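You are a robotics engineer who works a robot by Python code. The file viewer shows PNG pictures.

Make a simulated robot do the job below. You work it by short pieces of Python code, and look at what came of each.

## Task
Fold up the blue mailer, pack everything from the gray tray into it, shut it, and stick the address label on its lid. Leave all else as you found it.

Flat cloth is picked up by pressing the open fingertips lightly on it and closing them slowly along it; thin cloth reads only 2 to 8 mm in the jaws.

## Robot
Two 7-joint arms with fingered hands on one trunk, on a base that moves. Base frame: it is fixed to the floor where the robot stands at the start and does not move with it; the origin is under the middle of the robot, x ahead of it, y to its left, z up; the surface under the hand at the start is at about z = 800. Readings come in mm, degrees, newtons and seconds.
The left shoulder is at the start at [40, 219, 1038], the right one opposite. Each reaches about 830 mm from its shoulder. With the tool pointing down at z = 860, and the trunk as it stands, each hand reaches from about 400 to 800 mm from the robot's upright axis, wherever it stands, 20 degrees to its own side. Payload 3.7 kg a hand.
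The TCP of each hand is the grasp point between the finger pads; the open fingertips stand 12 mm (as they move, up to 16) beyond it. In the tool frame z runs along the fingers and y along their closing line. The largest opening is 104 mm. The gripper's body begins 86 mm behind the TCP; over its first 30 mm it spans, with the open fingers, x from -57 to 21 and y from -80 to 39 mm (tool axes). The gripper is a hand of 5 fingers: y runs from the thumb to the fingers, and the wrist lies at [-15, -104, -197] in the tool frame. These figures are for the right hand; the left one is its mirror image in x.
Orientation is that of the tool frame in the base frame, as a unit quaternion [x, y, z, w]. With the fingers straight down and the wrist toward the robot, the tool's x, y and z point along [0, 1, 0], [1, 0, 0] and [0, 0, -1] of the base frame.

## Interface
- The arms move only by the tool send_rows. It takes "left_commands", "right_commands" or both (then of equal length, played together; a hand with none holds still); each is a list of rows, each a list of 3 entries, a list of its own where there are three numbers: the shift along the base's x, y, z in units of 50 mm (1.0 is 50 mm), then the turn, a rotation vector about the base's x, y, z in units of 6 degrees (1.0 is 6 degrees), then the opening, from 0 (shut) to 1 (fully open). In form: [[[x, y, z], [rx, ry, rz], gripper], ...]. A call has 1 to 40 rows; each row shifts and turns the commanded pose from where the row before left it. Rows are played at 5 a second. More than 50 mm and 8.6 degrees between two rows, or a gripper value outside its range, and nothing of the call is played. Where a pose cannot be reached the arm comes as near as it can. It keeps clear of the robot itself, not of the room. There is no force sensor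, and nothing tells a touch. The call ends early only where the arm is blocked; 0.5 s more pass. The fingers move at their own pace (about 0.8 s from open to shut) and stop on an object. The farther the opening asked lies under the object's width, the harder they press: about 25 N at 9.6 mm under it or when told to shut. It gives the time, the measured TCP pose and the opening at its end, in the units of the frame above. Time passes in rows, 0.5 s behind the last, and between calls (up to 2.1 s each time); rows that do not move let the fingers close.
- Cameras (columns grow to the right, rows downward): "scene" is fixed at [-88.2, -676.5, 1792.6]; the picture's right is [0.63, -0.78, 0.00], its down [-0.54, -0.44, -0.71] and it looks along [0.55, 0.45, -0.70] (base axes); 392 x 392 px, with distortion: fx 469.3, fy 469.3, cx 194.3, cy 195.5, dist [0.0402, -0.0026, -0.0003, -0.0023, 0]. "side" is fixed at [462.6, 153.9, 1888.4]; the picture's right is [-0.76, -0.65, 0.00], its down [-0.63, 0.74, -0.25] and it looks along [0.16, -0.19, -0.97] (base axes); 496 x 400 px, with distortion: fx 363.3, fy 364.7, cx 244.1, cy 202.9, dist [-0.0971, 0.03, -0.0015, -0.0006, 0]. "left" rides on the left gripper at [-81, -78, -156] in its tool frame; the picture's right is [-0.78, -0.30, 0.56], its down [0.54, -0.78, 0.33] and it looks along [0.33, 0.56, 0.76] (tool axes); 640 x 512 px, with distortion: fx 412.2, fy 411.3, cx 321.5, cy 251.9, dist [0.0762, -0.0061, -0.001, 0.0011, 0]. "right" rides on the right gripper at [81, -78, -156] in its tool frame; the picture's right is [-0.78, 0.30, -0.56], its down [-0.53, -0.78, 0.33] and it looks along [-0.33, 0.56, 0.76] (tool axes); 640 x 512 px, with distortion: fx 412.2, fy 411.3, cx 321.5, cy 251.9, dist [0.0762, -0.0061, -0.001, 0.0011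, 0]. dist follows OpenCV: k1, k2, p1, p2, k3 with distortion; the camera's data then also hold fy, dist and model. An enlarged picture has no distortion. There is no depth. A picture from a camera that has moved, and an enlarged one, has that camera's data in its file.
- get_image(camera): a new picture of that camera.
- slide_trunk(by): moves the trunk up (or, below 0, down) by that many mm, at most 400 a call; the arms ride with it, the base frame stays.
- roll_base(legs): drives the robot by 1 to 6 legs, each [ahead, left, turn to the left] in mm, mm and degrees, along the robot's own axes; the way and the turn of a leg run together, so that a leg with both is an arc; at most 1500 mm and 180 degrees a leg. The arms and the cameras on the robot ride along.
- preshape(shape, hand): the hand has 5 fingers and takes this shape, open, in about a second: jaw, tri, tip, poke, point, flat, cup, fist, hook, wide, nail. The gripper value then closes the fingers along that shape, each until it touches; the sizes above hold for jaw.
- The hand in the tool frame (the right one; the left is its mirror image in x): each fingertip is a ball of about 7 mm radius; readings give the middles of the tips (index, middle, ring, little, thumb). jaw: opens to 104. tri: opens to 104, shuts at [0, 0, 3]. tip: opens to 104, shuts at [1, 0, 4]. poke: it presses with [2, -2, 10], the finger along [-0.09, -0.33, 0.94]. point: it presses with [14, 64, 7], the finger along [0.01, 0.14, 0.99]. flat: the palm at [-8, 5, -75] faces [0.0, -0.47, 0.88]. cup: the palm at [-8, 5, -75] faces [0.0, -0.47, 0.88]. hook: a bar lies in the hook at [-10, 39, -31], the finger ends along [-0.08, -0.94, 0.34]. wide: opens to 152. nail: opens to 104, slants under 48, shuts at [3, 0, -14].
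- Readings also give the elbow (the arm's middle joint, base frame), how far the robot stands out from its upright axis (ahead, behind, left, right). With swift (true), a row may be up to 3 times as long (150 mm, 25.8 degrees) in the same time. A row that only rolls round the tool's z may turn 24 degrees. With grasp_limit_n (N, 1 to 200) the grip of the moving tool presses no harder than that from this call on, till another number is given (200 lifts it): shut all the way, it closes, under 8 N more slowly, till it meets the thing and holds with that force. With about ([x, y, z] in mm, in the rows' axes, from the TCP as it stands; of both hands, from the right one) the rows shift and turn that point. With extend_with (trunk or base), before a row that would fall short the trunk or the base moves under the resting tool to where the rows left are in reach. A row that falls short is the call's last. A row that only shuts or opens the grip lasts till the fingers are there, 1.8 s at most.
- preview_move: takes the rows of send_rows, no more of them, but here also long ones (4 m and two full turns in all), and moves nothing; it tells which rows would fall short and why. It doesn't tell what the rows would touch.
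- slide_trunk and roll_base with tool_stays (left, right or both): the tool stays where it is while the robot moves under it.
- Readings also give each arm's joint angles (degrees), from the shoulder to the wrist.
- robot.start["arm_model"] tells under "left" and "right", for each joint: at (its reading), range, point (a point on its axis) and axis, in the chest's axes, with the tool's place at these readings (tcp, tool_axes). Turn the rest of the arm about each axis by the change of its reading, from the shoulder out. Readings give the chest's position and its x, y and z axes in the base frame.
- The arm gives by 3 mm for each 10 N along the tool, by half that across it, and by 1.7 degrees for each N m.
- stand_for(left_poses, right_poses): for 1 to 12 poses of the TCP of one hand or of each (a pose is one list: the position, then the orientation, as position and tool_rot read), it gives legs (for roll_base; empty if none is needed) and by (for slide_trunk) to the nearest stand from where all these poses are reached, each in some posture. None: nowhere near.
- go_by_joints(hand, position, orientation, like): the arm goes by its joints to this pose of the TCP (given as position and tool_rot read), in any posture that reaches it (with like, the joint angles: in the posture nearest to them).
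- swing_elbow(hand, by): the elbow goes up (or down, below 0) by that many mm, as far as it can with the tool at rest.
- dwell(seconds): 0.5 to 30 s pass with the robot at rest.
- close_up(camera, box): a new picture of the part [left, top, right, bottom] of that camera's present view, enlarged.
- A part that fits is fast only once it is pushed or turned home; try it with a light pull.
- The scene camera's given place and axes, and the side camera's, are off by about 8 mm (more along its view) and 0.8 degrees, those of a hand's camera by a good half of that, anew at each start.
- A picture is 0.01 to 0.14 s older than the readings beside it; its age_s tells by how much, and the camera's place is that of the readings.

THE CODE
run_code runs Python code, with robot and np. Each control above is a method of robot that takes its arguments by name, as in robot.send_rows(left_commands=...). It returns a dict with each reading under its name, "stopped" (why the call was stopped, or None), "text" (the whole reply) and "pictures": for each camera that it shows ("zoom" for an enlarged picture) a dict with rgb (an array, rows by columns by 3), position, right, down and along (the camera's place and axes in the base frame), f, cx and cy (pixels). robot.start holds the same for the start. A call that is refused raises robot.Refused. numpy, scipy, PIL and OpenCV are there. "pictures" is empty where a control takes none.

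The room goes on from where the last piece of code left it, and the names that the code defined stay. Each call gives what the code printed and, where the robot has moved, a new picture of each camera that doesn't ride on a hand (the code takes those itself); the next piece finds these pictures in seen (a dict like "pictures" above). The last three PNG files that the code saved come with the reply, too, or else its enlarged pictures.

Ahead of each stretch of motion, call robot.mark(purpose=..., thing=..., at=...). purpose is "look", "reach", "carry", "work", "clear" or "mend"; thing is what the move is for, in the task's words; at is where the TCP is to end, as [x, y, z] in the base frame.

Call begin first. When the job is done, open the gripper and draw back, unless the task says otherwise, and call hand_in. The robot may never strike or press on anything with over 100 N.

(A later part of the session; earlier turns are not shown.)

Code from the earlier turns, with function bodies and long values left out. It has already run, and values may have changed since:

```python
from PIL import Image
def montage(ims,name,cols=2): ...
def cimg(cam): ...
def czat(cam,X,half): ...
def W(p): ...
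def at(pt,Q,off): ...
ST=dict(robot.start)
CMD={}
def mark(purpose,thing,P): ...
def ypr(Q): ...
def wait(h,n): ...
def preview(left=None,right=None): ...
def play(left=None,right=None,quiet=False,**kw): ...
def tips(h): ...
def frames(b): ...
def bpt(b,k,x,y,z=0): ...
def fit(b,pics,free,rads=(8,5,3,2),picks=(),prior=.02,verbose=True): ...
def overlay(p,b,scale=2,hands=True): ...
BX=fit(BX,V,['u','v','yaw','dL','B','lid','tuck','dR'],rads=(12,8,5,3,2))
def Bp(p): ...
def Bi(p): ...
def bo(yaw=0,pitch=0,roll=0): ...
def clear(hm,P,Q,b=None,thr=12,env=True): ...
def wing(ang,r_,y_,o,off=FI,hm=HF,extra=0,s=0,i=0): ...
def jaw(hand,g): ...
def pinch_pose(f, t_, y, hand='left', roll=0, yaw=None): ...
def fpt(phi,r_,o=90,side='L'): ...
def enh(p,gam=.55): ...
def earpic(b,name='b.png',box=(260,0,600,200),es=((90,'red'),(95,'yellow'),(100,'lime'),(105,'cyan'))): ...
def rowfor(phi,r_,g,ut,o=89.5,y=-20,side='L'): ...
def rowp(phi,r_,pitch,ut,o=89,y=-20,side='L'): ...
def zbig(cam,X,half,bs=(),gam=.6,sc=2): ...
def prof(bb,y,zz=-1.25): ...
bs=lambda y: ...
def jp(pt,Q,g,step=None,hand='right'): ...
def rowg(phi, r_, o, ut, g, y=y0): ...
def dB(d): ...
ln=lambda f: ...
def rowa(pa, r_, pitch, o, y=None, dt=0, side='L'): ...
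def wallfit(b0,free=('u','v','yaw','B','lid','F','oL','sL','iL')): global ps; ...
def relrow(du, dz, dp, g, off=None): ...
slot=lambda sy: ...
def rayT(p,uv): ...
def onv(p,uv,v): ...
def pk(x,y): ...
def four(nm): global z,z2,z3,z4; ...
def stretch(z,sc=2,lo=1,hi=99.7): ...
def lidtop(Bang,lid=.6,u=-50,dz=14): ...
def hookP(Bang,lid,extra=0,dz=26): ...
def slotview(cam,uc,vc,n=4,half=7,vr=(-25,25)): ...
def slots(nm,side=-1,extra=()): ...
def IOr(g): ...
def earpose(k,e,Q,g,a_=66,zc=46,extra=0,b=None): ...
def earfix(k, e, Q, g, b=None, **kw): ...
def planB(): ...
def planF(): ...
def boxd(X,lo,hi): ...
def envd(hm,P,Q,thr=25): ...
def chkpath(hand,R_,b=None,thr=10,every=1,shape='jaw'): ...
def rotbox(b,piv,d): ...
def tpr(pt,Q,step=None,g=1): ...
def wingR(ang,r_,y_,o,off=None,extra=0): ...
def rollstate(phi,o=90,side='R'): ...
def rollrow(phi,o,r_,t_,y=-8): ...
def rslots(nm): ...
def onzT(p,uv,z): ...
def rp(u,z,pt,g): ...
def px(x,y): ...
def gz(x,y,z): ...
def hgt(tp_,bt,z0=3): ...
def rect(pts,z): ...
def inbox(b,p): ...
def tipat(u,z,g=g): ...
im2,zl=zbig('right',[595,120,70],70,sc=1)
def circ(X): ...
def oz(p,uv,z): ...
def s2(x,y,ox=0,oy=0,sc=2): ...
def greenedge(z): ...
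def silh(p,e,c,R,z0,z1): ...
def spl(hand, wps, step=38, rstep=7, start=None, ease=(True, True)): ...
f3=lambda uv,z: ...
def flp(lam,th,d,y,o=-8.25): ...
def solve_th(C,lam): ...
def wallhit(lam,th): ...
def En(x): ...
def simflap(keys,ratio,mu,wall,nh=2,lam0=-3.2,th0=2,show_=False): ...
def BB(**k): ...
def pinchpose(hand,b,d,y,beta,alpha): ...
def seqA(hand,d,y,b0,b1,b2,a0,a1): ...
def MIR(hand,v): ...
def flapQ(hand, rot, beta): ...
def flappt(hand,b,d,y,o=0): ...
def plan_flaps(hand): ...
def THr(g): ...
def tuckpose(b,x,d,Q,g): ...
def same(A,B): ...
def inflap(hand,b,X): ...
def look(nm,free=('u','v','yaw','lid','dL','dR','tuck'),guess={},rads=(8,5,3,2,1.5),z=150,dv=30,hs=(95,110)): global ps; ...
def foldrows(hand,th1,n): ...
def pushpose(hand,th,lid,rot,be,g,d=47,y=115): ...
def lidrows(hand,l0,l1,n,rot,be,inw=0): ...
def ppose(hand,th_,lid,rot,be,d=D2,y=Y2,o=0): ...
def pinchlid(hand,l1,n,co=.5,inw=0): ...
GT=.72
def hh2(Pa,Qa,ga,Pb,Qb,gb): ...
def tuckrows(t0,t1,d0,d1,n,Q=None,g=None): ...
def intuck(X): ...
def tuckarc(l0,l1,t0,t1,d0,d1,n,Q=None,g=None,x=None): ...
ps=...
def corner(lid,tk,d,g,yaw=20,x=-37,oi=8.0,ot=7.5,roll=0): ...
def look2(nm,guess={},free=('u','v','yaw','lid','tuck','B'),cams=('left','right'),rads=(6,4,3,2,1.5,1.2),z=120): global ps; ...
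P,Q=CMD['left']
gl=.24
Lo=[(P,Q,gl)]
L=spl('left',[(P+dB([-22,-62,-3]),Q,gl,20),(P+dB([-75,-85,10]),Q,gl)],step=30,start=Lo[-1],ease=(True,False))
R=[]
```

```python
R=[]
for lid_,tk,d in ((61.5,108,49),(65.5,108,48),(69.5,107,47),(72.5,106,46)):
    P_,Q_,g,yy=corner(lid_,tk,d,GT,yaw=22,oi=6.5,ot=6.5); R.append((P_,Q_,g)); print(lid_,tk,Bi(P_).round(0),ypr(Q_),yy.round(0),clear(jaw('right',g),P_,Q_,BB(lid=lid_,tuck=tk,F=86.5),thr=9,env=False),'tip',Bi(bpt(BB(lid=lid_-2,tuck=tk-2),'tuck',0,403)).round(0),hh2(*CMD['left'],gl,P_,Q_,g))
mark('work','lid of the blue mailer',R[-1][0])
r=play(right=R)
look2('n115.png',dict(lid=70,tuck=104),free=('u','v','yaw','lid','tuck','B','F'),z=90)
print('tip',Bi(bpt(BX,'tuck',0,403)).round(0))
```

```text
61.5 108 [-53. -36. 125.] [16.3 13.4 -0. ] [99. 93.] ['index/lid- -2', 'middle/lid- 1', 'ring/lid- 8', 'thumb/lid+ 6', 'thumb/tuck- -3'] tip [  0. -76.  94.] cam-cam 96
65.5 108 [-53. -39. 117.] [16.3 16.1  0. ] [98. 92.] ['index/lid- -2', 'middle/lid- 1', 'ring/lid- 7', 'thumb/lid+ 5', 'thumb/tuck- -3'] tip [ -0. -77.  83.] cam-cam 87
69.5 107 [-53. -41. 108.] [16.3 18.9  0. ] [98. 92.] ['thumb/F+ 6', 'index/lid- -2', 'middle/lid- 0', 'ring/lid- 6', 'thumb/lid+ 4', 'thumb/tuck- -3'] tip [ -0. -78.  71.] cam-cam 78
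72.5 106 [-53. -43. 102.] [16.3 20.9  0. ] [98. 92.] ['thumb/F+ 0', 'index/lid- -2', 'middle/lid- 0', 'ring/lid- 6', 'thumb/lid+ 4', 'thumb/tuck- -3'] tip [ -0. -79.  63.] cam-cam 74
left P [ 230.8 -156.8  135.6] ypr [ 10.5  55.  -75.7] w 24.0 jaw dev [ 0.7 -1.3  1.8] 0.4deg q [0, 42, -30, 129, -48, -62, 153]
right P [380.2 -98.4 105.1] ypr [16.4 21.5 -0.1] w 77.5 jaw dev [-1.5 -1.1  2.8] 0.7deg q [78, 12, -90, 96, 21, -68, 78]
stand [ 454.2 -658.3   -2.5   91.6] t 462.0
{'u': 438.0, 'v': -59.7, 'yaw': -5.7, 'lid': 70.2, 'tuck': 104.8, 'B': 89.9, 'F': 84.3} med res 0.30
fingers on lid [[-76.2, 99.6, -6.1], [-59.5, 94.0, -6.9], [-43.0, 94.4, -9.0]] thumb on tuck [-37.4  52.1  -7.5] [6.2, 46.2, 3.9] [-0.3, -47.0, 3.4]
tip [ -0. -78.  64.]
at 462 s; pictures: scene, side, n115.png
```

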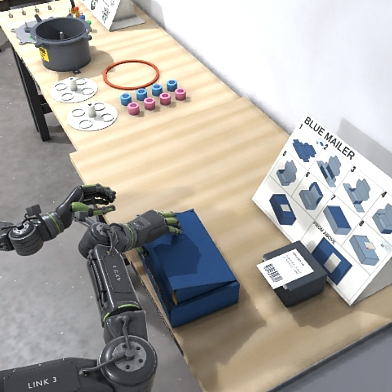

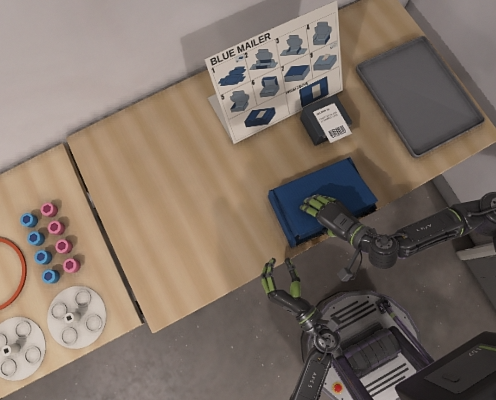

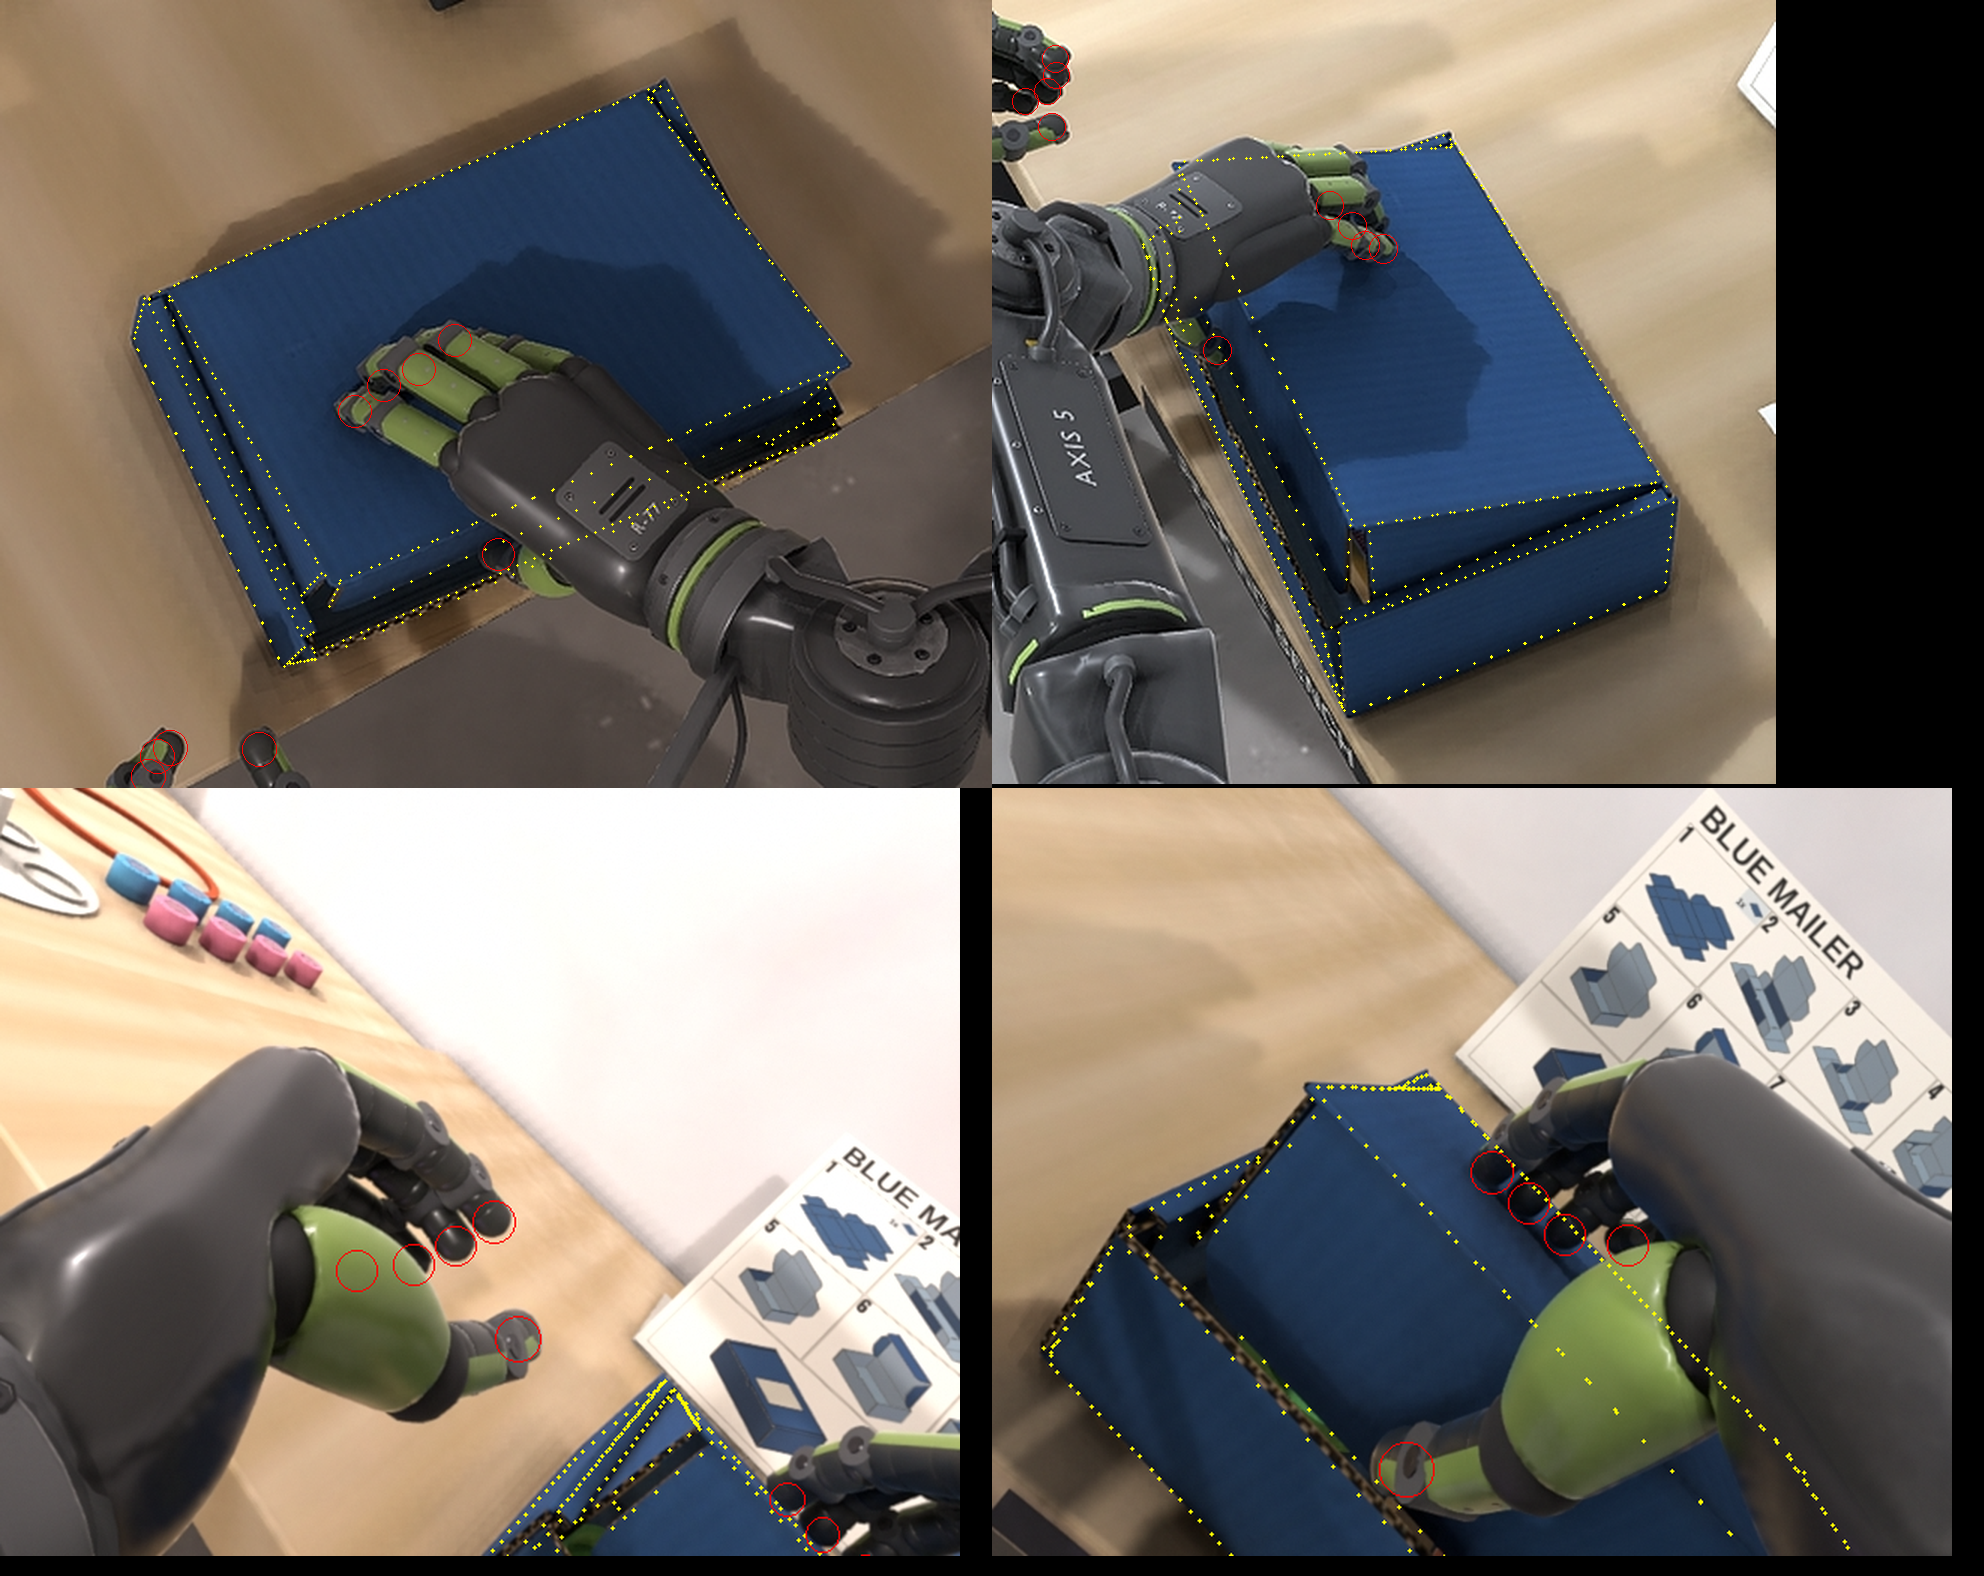

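```python
def onlid(lid,y,pitch,g,x=-59.5,o=6.5,yaw=22): return (*at(bpt(BB(lid=lid),'lid',x,163.5+y,-o),bo(yaw,pitch),[-11,7+52*g,4]),g)
R_,t=frames(BB(lid=72.5))['lid']; print(((CMD['right'][0]+CMD['right'][1].apply([-11,7+52*GT,4])-t)@R_-[0,163.5,0]).round(1))
KS=[(73,93,15,.72),(74,94,9,.79),(76,95,4,.86),(79,95,1,.93),(83,95,0,1.),(87,95,0,1.),(90,95,0,1.),(92,95,0,1.)]
R=[onlid(*k,x=-60.5) for k in KS]
for k,(p,q,g) in zip(KS,R): print(k,Bi(p).round(0),'thumb',Bi(p+q.apply(THr(g))).round(0),clear(jaw('right',g),p,q,BB(lid=k[0]-1.5,tuck=min(93,92-(k[0]-72)*.3)),thr=12,env=False))
pv=preview(right=R)
```

```text
[-58.3  92.   -8.2]
(73, 93, 15, 0.72) [-54. -46. 105.] thumb [-38. -86.  90.] ['thumb/F+ 4', 'index/lid- -6', 'middle/lid- -4', 'ring/lid- 2', 'thumb/lid+ 5', 'thumb/tuck- -10']
(74, 94, 9, 0.79) [-53. -51. 108.] thumb [-35. -96.  97.] ['thumb/F- 8', 'index/lid- -6', 'middle/lid- -4', 'ring/lid- 2', 'thumb/lid+ 9', 'thumb/tuck- 2']
(76, 95, 4, 0.86) [-51. -57. 109.] thumb [ -32. -105.  102.] ['index/lid- -6', 'middle/lid- -4', 'ring/lid- 2']
(79, 95, 1, 0.93) [-50. -61. 106.] thumb [ -29. -114.  102.] ['index/lid- -6', 'middle/lid- -4', 'ring/lid- 1']
(83, 95, 0, 1.0) [-49. -66. 101.] thumb [ -26. -122.   98.] ['index/lid- -5', 'middle/lid- -4', 'ring/lid- 1']
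(87, 95, 0, 1.0) [-49. -67.  94.] thumb [ -26. -123.   91.] ['index/lid- -5', 'middle/lid- -4', 'ring/lid- 0']
(90, 95, 0, 1.0) [-49. -68.  89.] thumb [ -26. -123.   86.] ['index/lid- -4', 'middle/lid- -4', 'ring/lid- -0']
(92, 95, 0, 1.0) [-49. -68.  86.] thumb [ -26. -123.   83.] ['index/lid- -4', 'middle/lid- -4', 'ring/lid- -0']
preview 8 every row is in reach
right fingertips at the last pose, as now bent (base frame): [[463.0, -116.0, 882.0], [459.0, -133.0, 882.0], [453.0, -149.0, 886.0], [454.0, -165.0, 898.0], [369.0, -114.0, 883.0]]
at 462 s; pictures: scene, side
```

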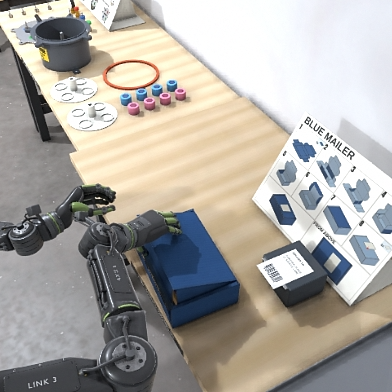

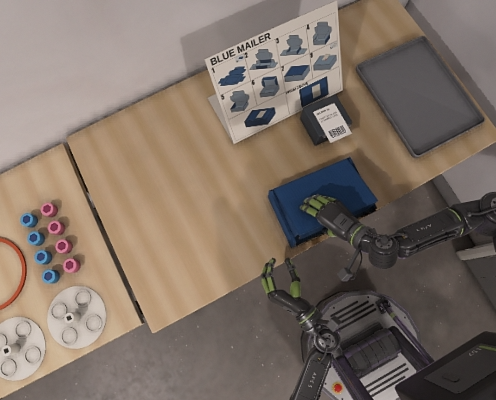

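```python
print(BX)
for r_ in R:
    print(np.round(r_[0],1), np.round(Bi(r_[0]),1) if 'Bi' in globals() else '', r_[2])
print(KS)
```

```text
{'F': 84.33960324110626, 'B': 89.88502481852127, 'lid': 70.16114438041895, 'tuck': 104.7931159480624, 'eBR': 90, 'eFR': 90, 'oR': 90, 'sR': 85, 'iR': 94, 'dR': 86, 'eBL': 93, 'eFL': 91, 'oL': 90.31736971029466, 'sL': 89, 'iL': 90, 'dL': 88.2235473918402, 'u': 438.0491646641098, 'v': -59.70143179366495, 'yaw': -5.691035157973345, 'z': 0, 'rx': 0, 'ry': 0}
[379.6 -99.8 104.7] [-54.2 -45.7 104.7] 0.72
[ 380.6 -105.3  107.5] [-52.7 -51.1 107.5] 0.79
[ 381.4 -110.9  108.6] [-51.3 -56.6 108.6] 0.86
[ 382.3 -115.8  106.5] [-49.9 -61.3 106.5] 0.93
[ 383.1 -120.7  101. ] [-48.6 -66.1 101. ] 1.0
[ 383.  -121.7   94.4] [-48.6 -67.2  94.4] 1.0
[ 383.  -122.2   89.4] [-48.6 -67.7  89.4] 1.0
[ 383.  -122.4   86.1] [-48.6 -67.8  86.1] 1.0
[(73, 93, 15, 0.72), (74, 94, 9, 0.79), (76, 95, 4, 0.86), (79, 95, 1, 0.93), (83, 95, 0, 1.0), (87, 95, 0, 1.0), (90, 95, 0, 1.0), (92, 95, 0, 1.0)]
at 462 s; pictures: none, as the robot has not moved
```

```python
mark('work','lid of the blue mailer',R[-1][0])
r=play(right=R[:-1])
look2('n116.png',dict(lid=88,tuck=90),free=('u','v','yaw','lid','B','F'),z=80)
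print(BX)
```

```text
left P [ 230.1 -156.3  133.9] ypr [ 10.5  55.1 -75.6] w 24.0 jaw dev [-0.1 -0.7  0.1] 0.3deg q [-1, 42, -30, 128, -49, -61, 154]
right P [ 382.5 -123.3   91.4] ypr [16.5  0.3 -0.3] w 103.3 jaw dev [-0.5 -1.1  2. ] 0.5deg q [80, 7, -86, 86, 47, -74, 64]
stand [ 454.2 -658.3   -2.5   94.9] t 464.0
{'u': 437.8, 'v': -60.2, 'yaw': -5.4, 'lid': 89.8, 'B': 90.8, 'F': 84.4} med res 0.30
fingers on lid [[-76.6, 101.2, -10.8], [-62.4, 91.2, -11.1], [-44.8, 87.6, -14.0]] thumb on tuck [-27.7 -12.4 -39.7] [6.3, 58.2, 3.2] [0.3, -58.4, 2.1]
{'F': 84.39536001144646, 'B': 90.75885629443378, 'lid': 89.84920167577623, 'tuck': 90, 'eBR': 90, 'eFR': 90, 'oR': 90, 'sR': 85, 'iR': 94, 'dR': 86, 'eBL': 93, 'eFL': 91, 'oL': 90.31736971029466, 'sL': 89, 'iL': 90, 'dL': 88.2235473918402, 'u': 437.7665518146518, 'v': -60.18383926923194, 'yaw': -5.369409348723846, 'z': 0, 'rx': 0, 'ry': 0}
at 464 s; pictures: scene, side, n116.png
```

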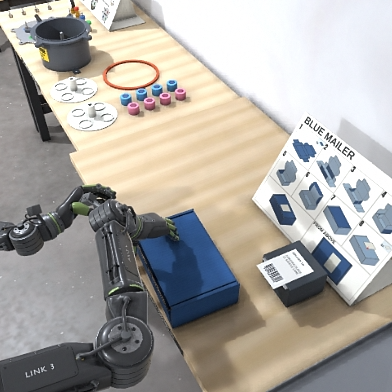

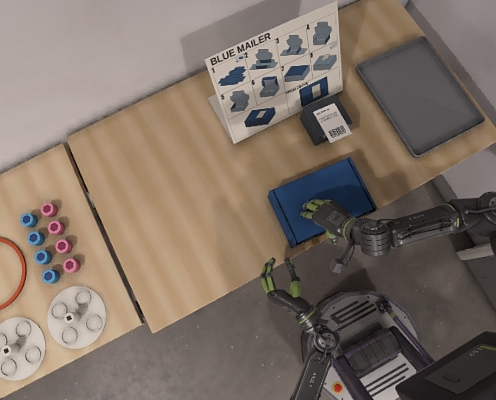

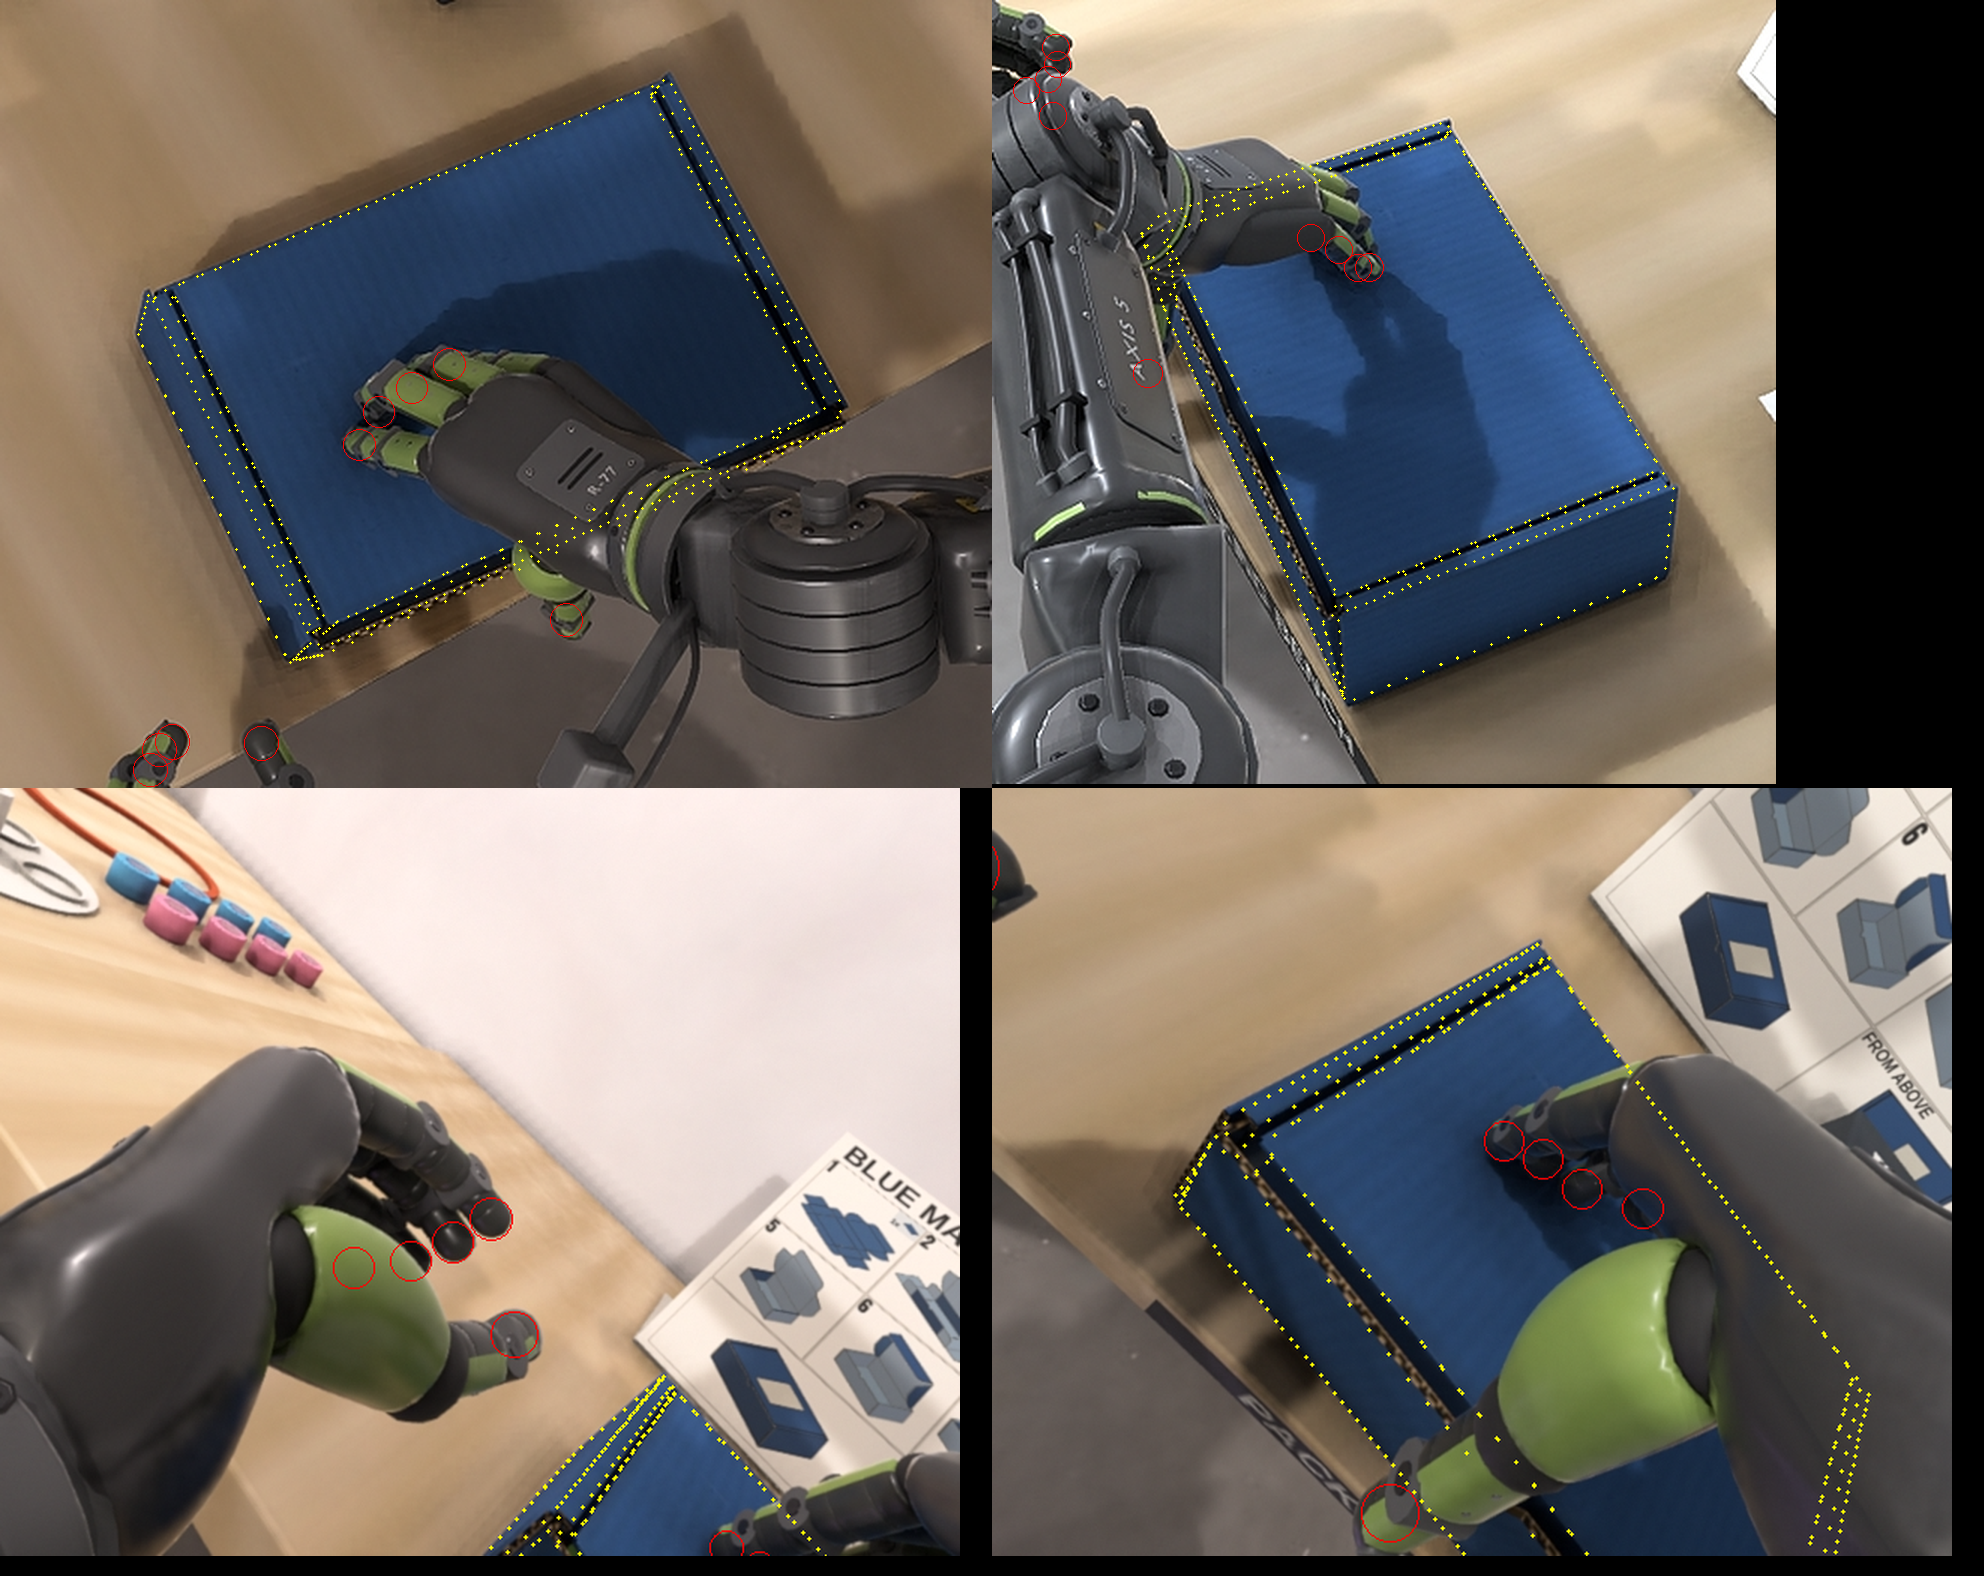

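```python
i1,z1=zbig('right',Bp([-110,-86,70]),70,sc=1)
i2,z2=zbig('scene',Bp([90,-86,70]),30,sc=1)
i3,z3=zbig('side',Bp([-90,-86,78]),30,sc=1)
i4,z4=zbig('side',Bp([100,-86,78]),30,sc=1)
print([i.size for i in (i1,i2,i3,i4)])
montage([i.resize((900,int(900*i.size[1]/i.size[0])),Image.LANCZOS) for i in (i1,i2,i3,i4)],'n117.png',2)
```

```text
[(640, 512), (392, 392), (496, 394), (496, 394)]
at 464 s; pictures: n117.png
```

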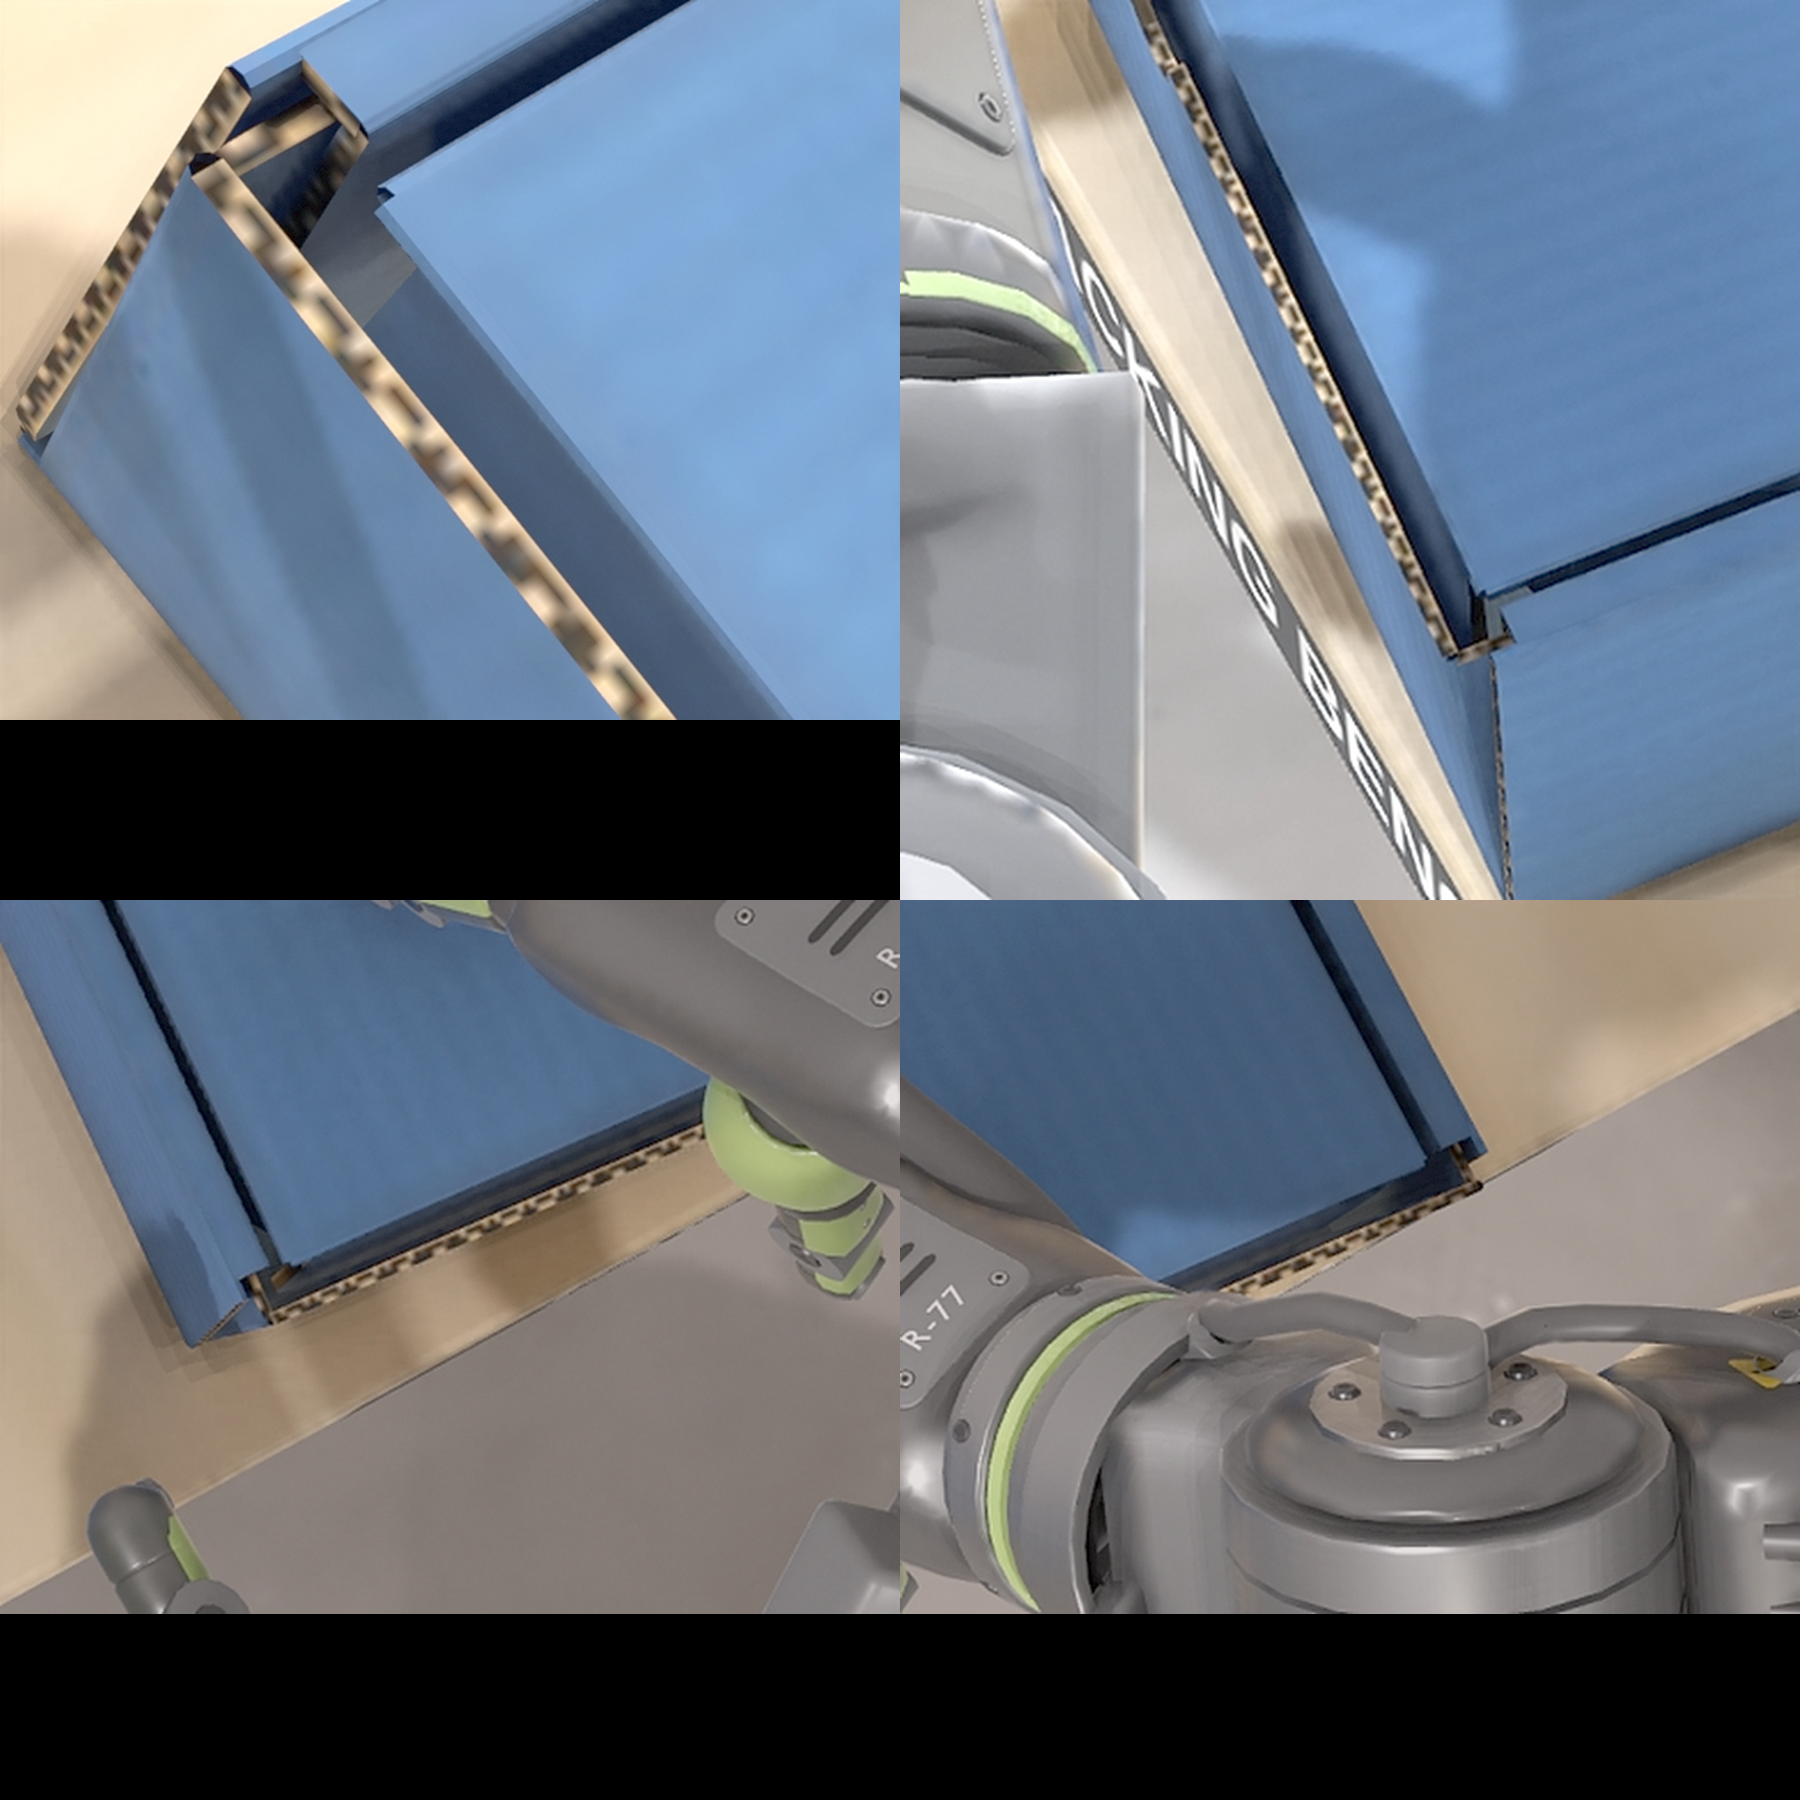

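```python
P8,Q8,g8=R[-1]
mark('work','lid of the blue mailer',P8)
r=play(right=[R[-1],R[-1]])
up=[(P8+[0,0,4],Q8,1.0),(P8+[0,0,12],Q8,1.0),(P8+[0,0,22],Q8,1.0)]
mark('clear','lid of the blue mailer',up[-1][0])
r=play(right=up)
look2('n118.png',dict(lid=89,tuck=88),free=('u','v','yaw','lid','B','F'),z=80)
print(BX)
```

```text
left P [ 230.2 -156.2  133.7] ypr [ 10.5  55.1 -75.6] w 24.0 jaw dev [-0.  -0.7 -0.1] 0.3deg q [-1, 42, -30, 128, -49, -61, 154]
right P [ 382.5 -122.1   88.5] ypr [16.6  0.7 -0.3] w 104.2 jaw dev [-0.5  0.2  2.4] 0.8deg q [80, 7, -86, 86, 46, -74, 64]
stand [ 454.2 -658.3   -2.5   94.9] t 464.9
left P [ 230.1 -156.3  133.8] ypr [ 10.5  55.1 -75.6] w 24.0 jaw dev [-0.1 -0.8 -0. ] 0.3deg q [-1, 42, -30, 128, -49, -61, 154]
right P [ 382.4 -123.3  107.9] ypr [16.6  0.  -0.2] w 104.2 jaw dev [-0.6 -1.  -0.2] 0.3deg q [83, 7, -86, 86, 50, -75, 63]
stand [ 454.2 -658.3   -2.5   95.5] t 466.0
{'u': 438.0, 'v': -60.2, 'yaw': -5.3, 'lid': 91.7, 'B': 90.7, 'F': 84.4} med res 0.31
fingers on lid [[-77.1, 100.3, -30.1], [-61.1, 93.1, -29.3], [-45.3, 86.6, -32.7]] thumb on tuck [-27.5 -34.7 -41.1] [6.3, 58.2, 3.2] [0.3, -59.8, 1.6]
{'F': 84.3994182634747, 'B': 90.664309631306, 'lid': 91.70222958526193, 'tuck': 88, 'eBR': 90, 'eFR': 90, 'oR': 90, 'sR': 85, 'iR': 94, 'dR': 86, 'eBL': 93, 'eFL': 91, 'oL': 90.31736971029466, 'sL': 89, 'iL': 90, 'dL': 88.2235473918402, 'u': 438.04653727258426, 'v': -60.213452619981645, 'yaw': -5.329518549026772, 'z': 0, 'rx': 0, 'ry': 0}
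at 466 s; pictures: scene, side, n118.png
```

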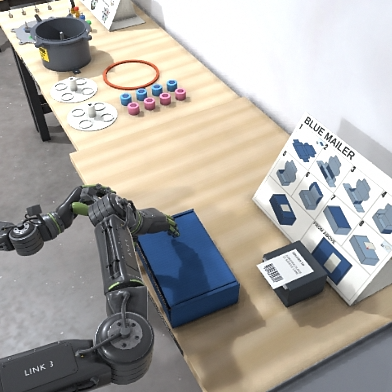

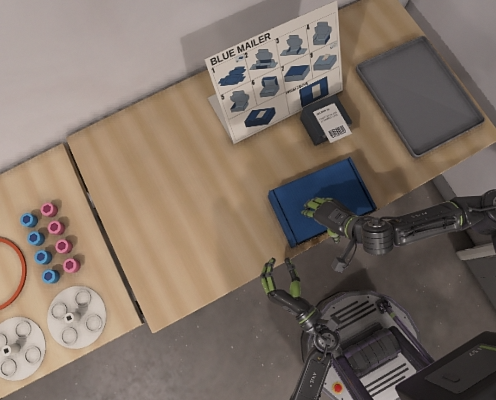

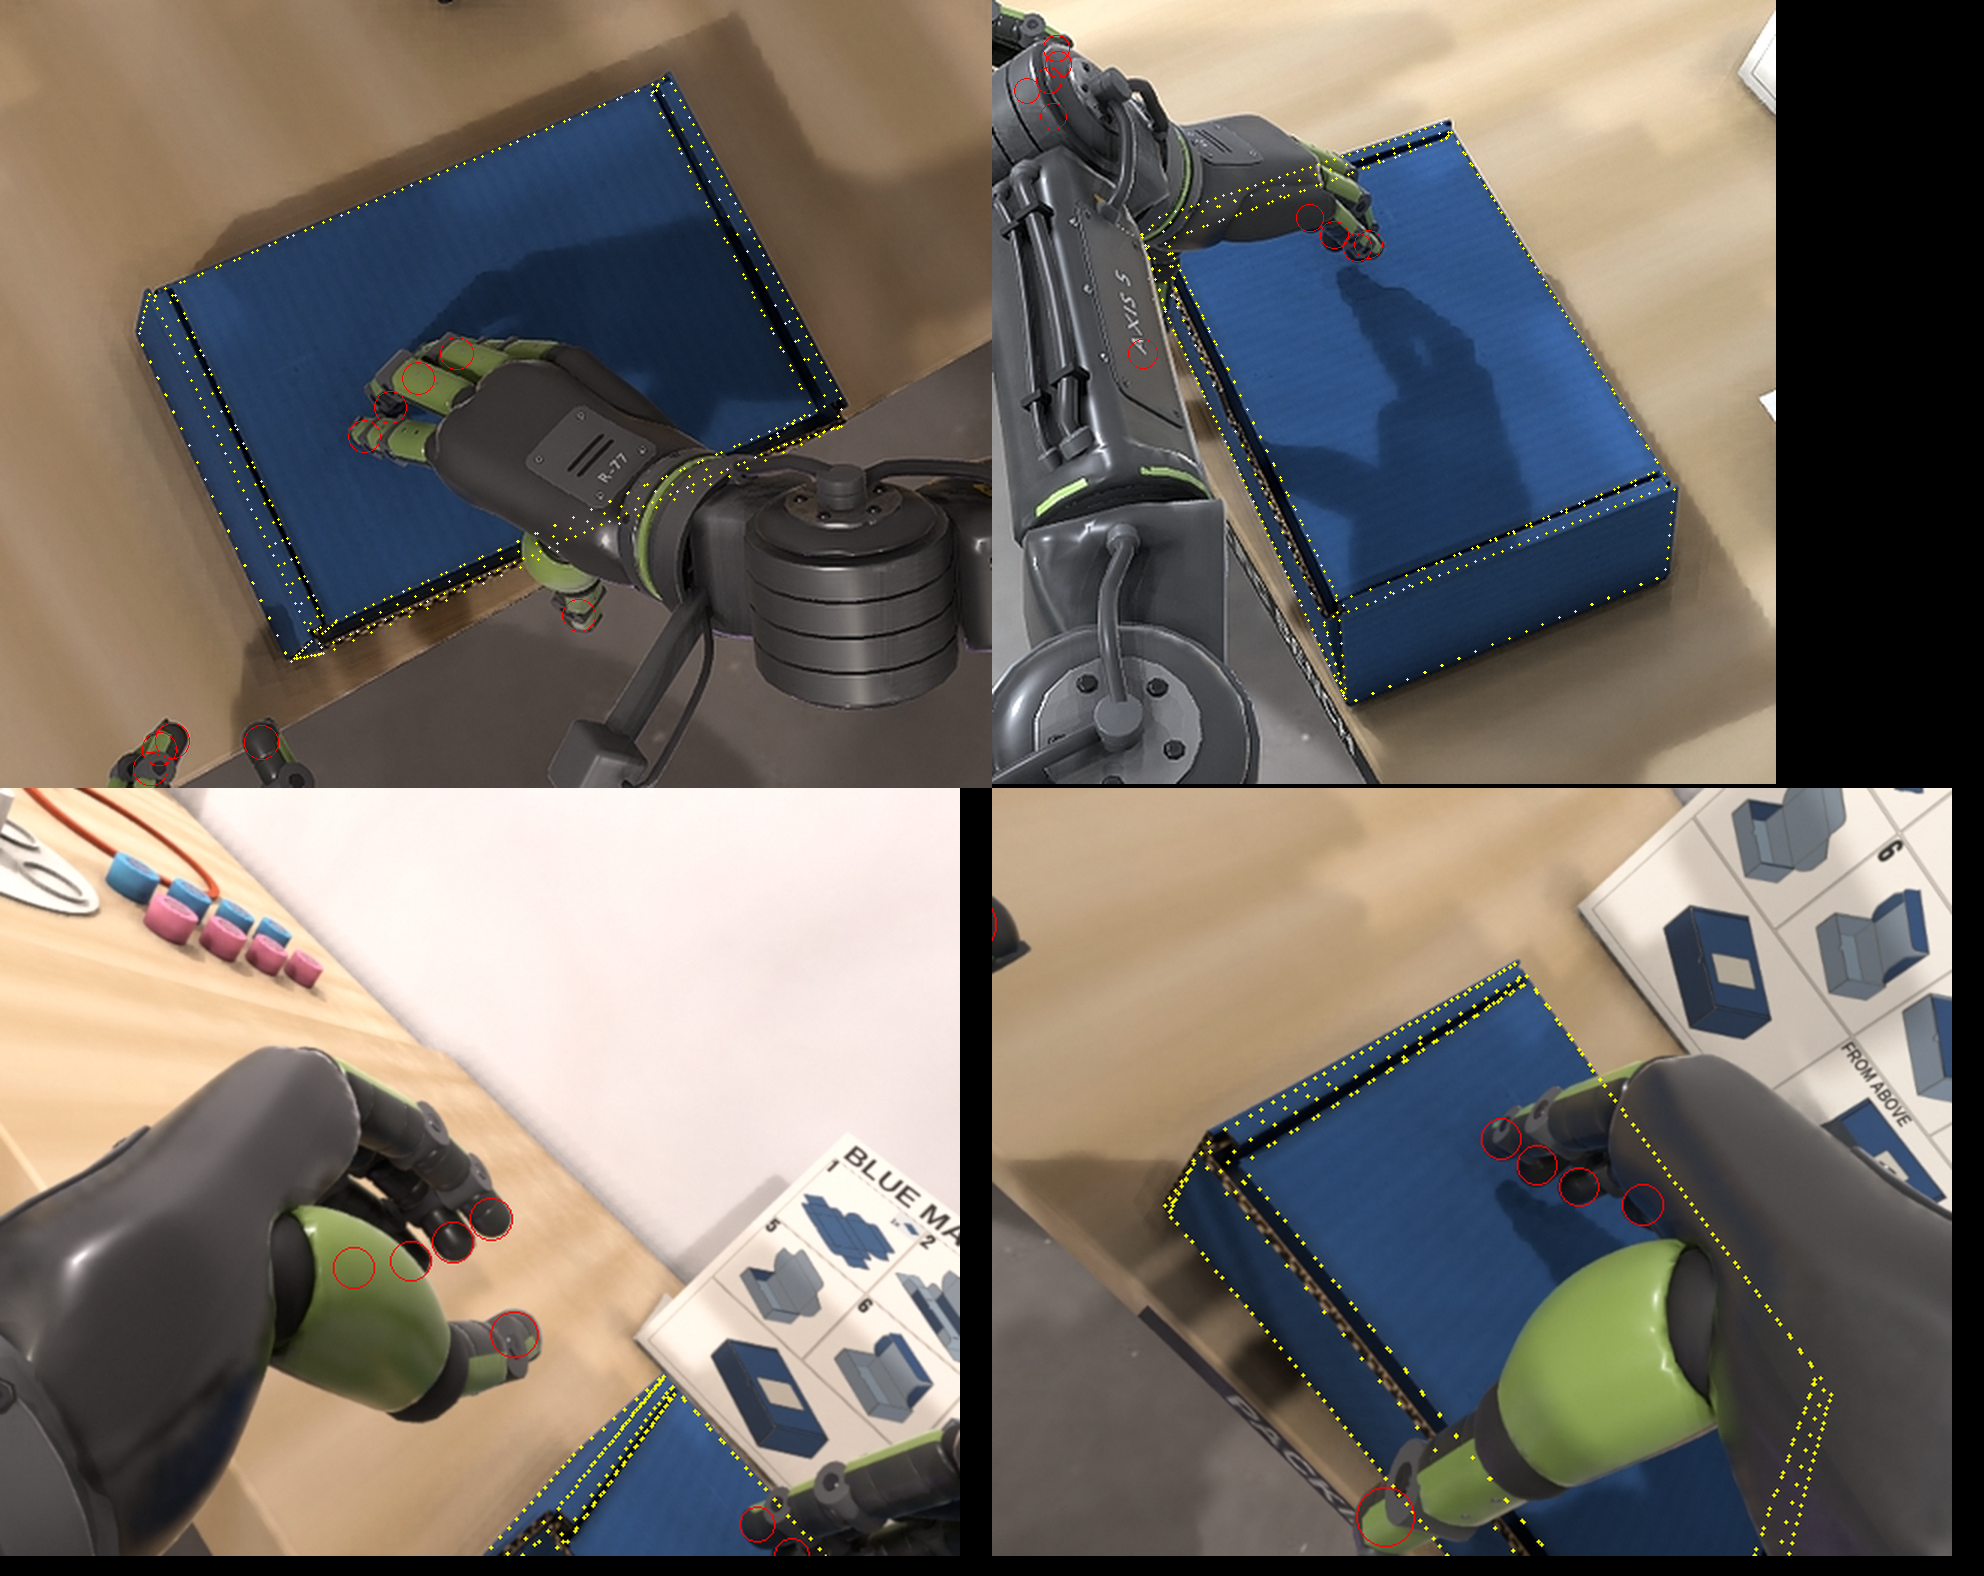

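```python
i1,z1=zbig('scene',[595,130,60],33,sc=1)
i2,z2=zbig('side',[595,140,70],36,sc=1)
i3=Image.fromarray(zl['rgb'])
i4,z4=zbig('scene',[660,290,70],45,sc=1)
montage([i.resize((950,int(950*i.size[1]/i.size[0])),Image.LANCZOS) for i in (i1,i2,i3,i4)],'n119.png',2)
```

```text
at 466 s; pictures: n119.png
```

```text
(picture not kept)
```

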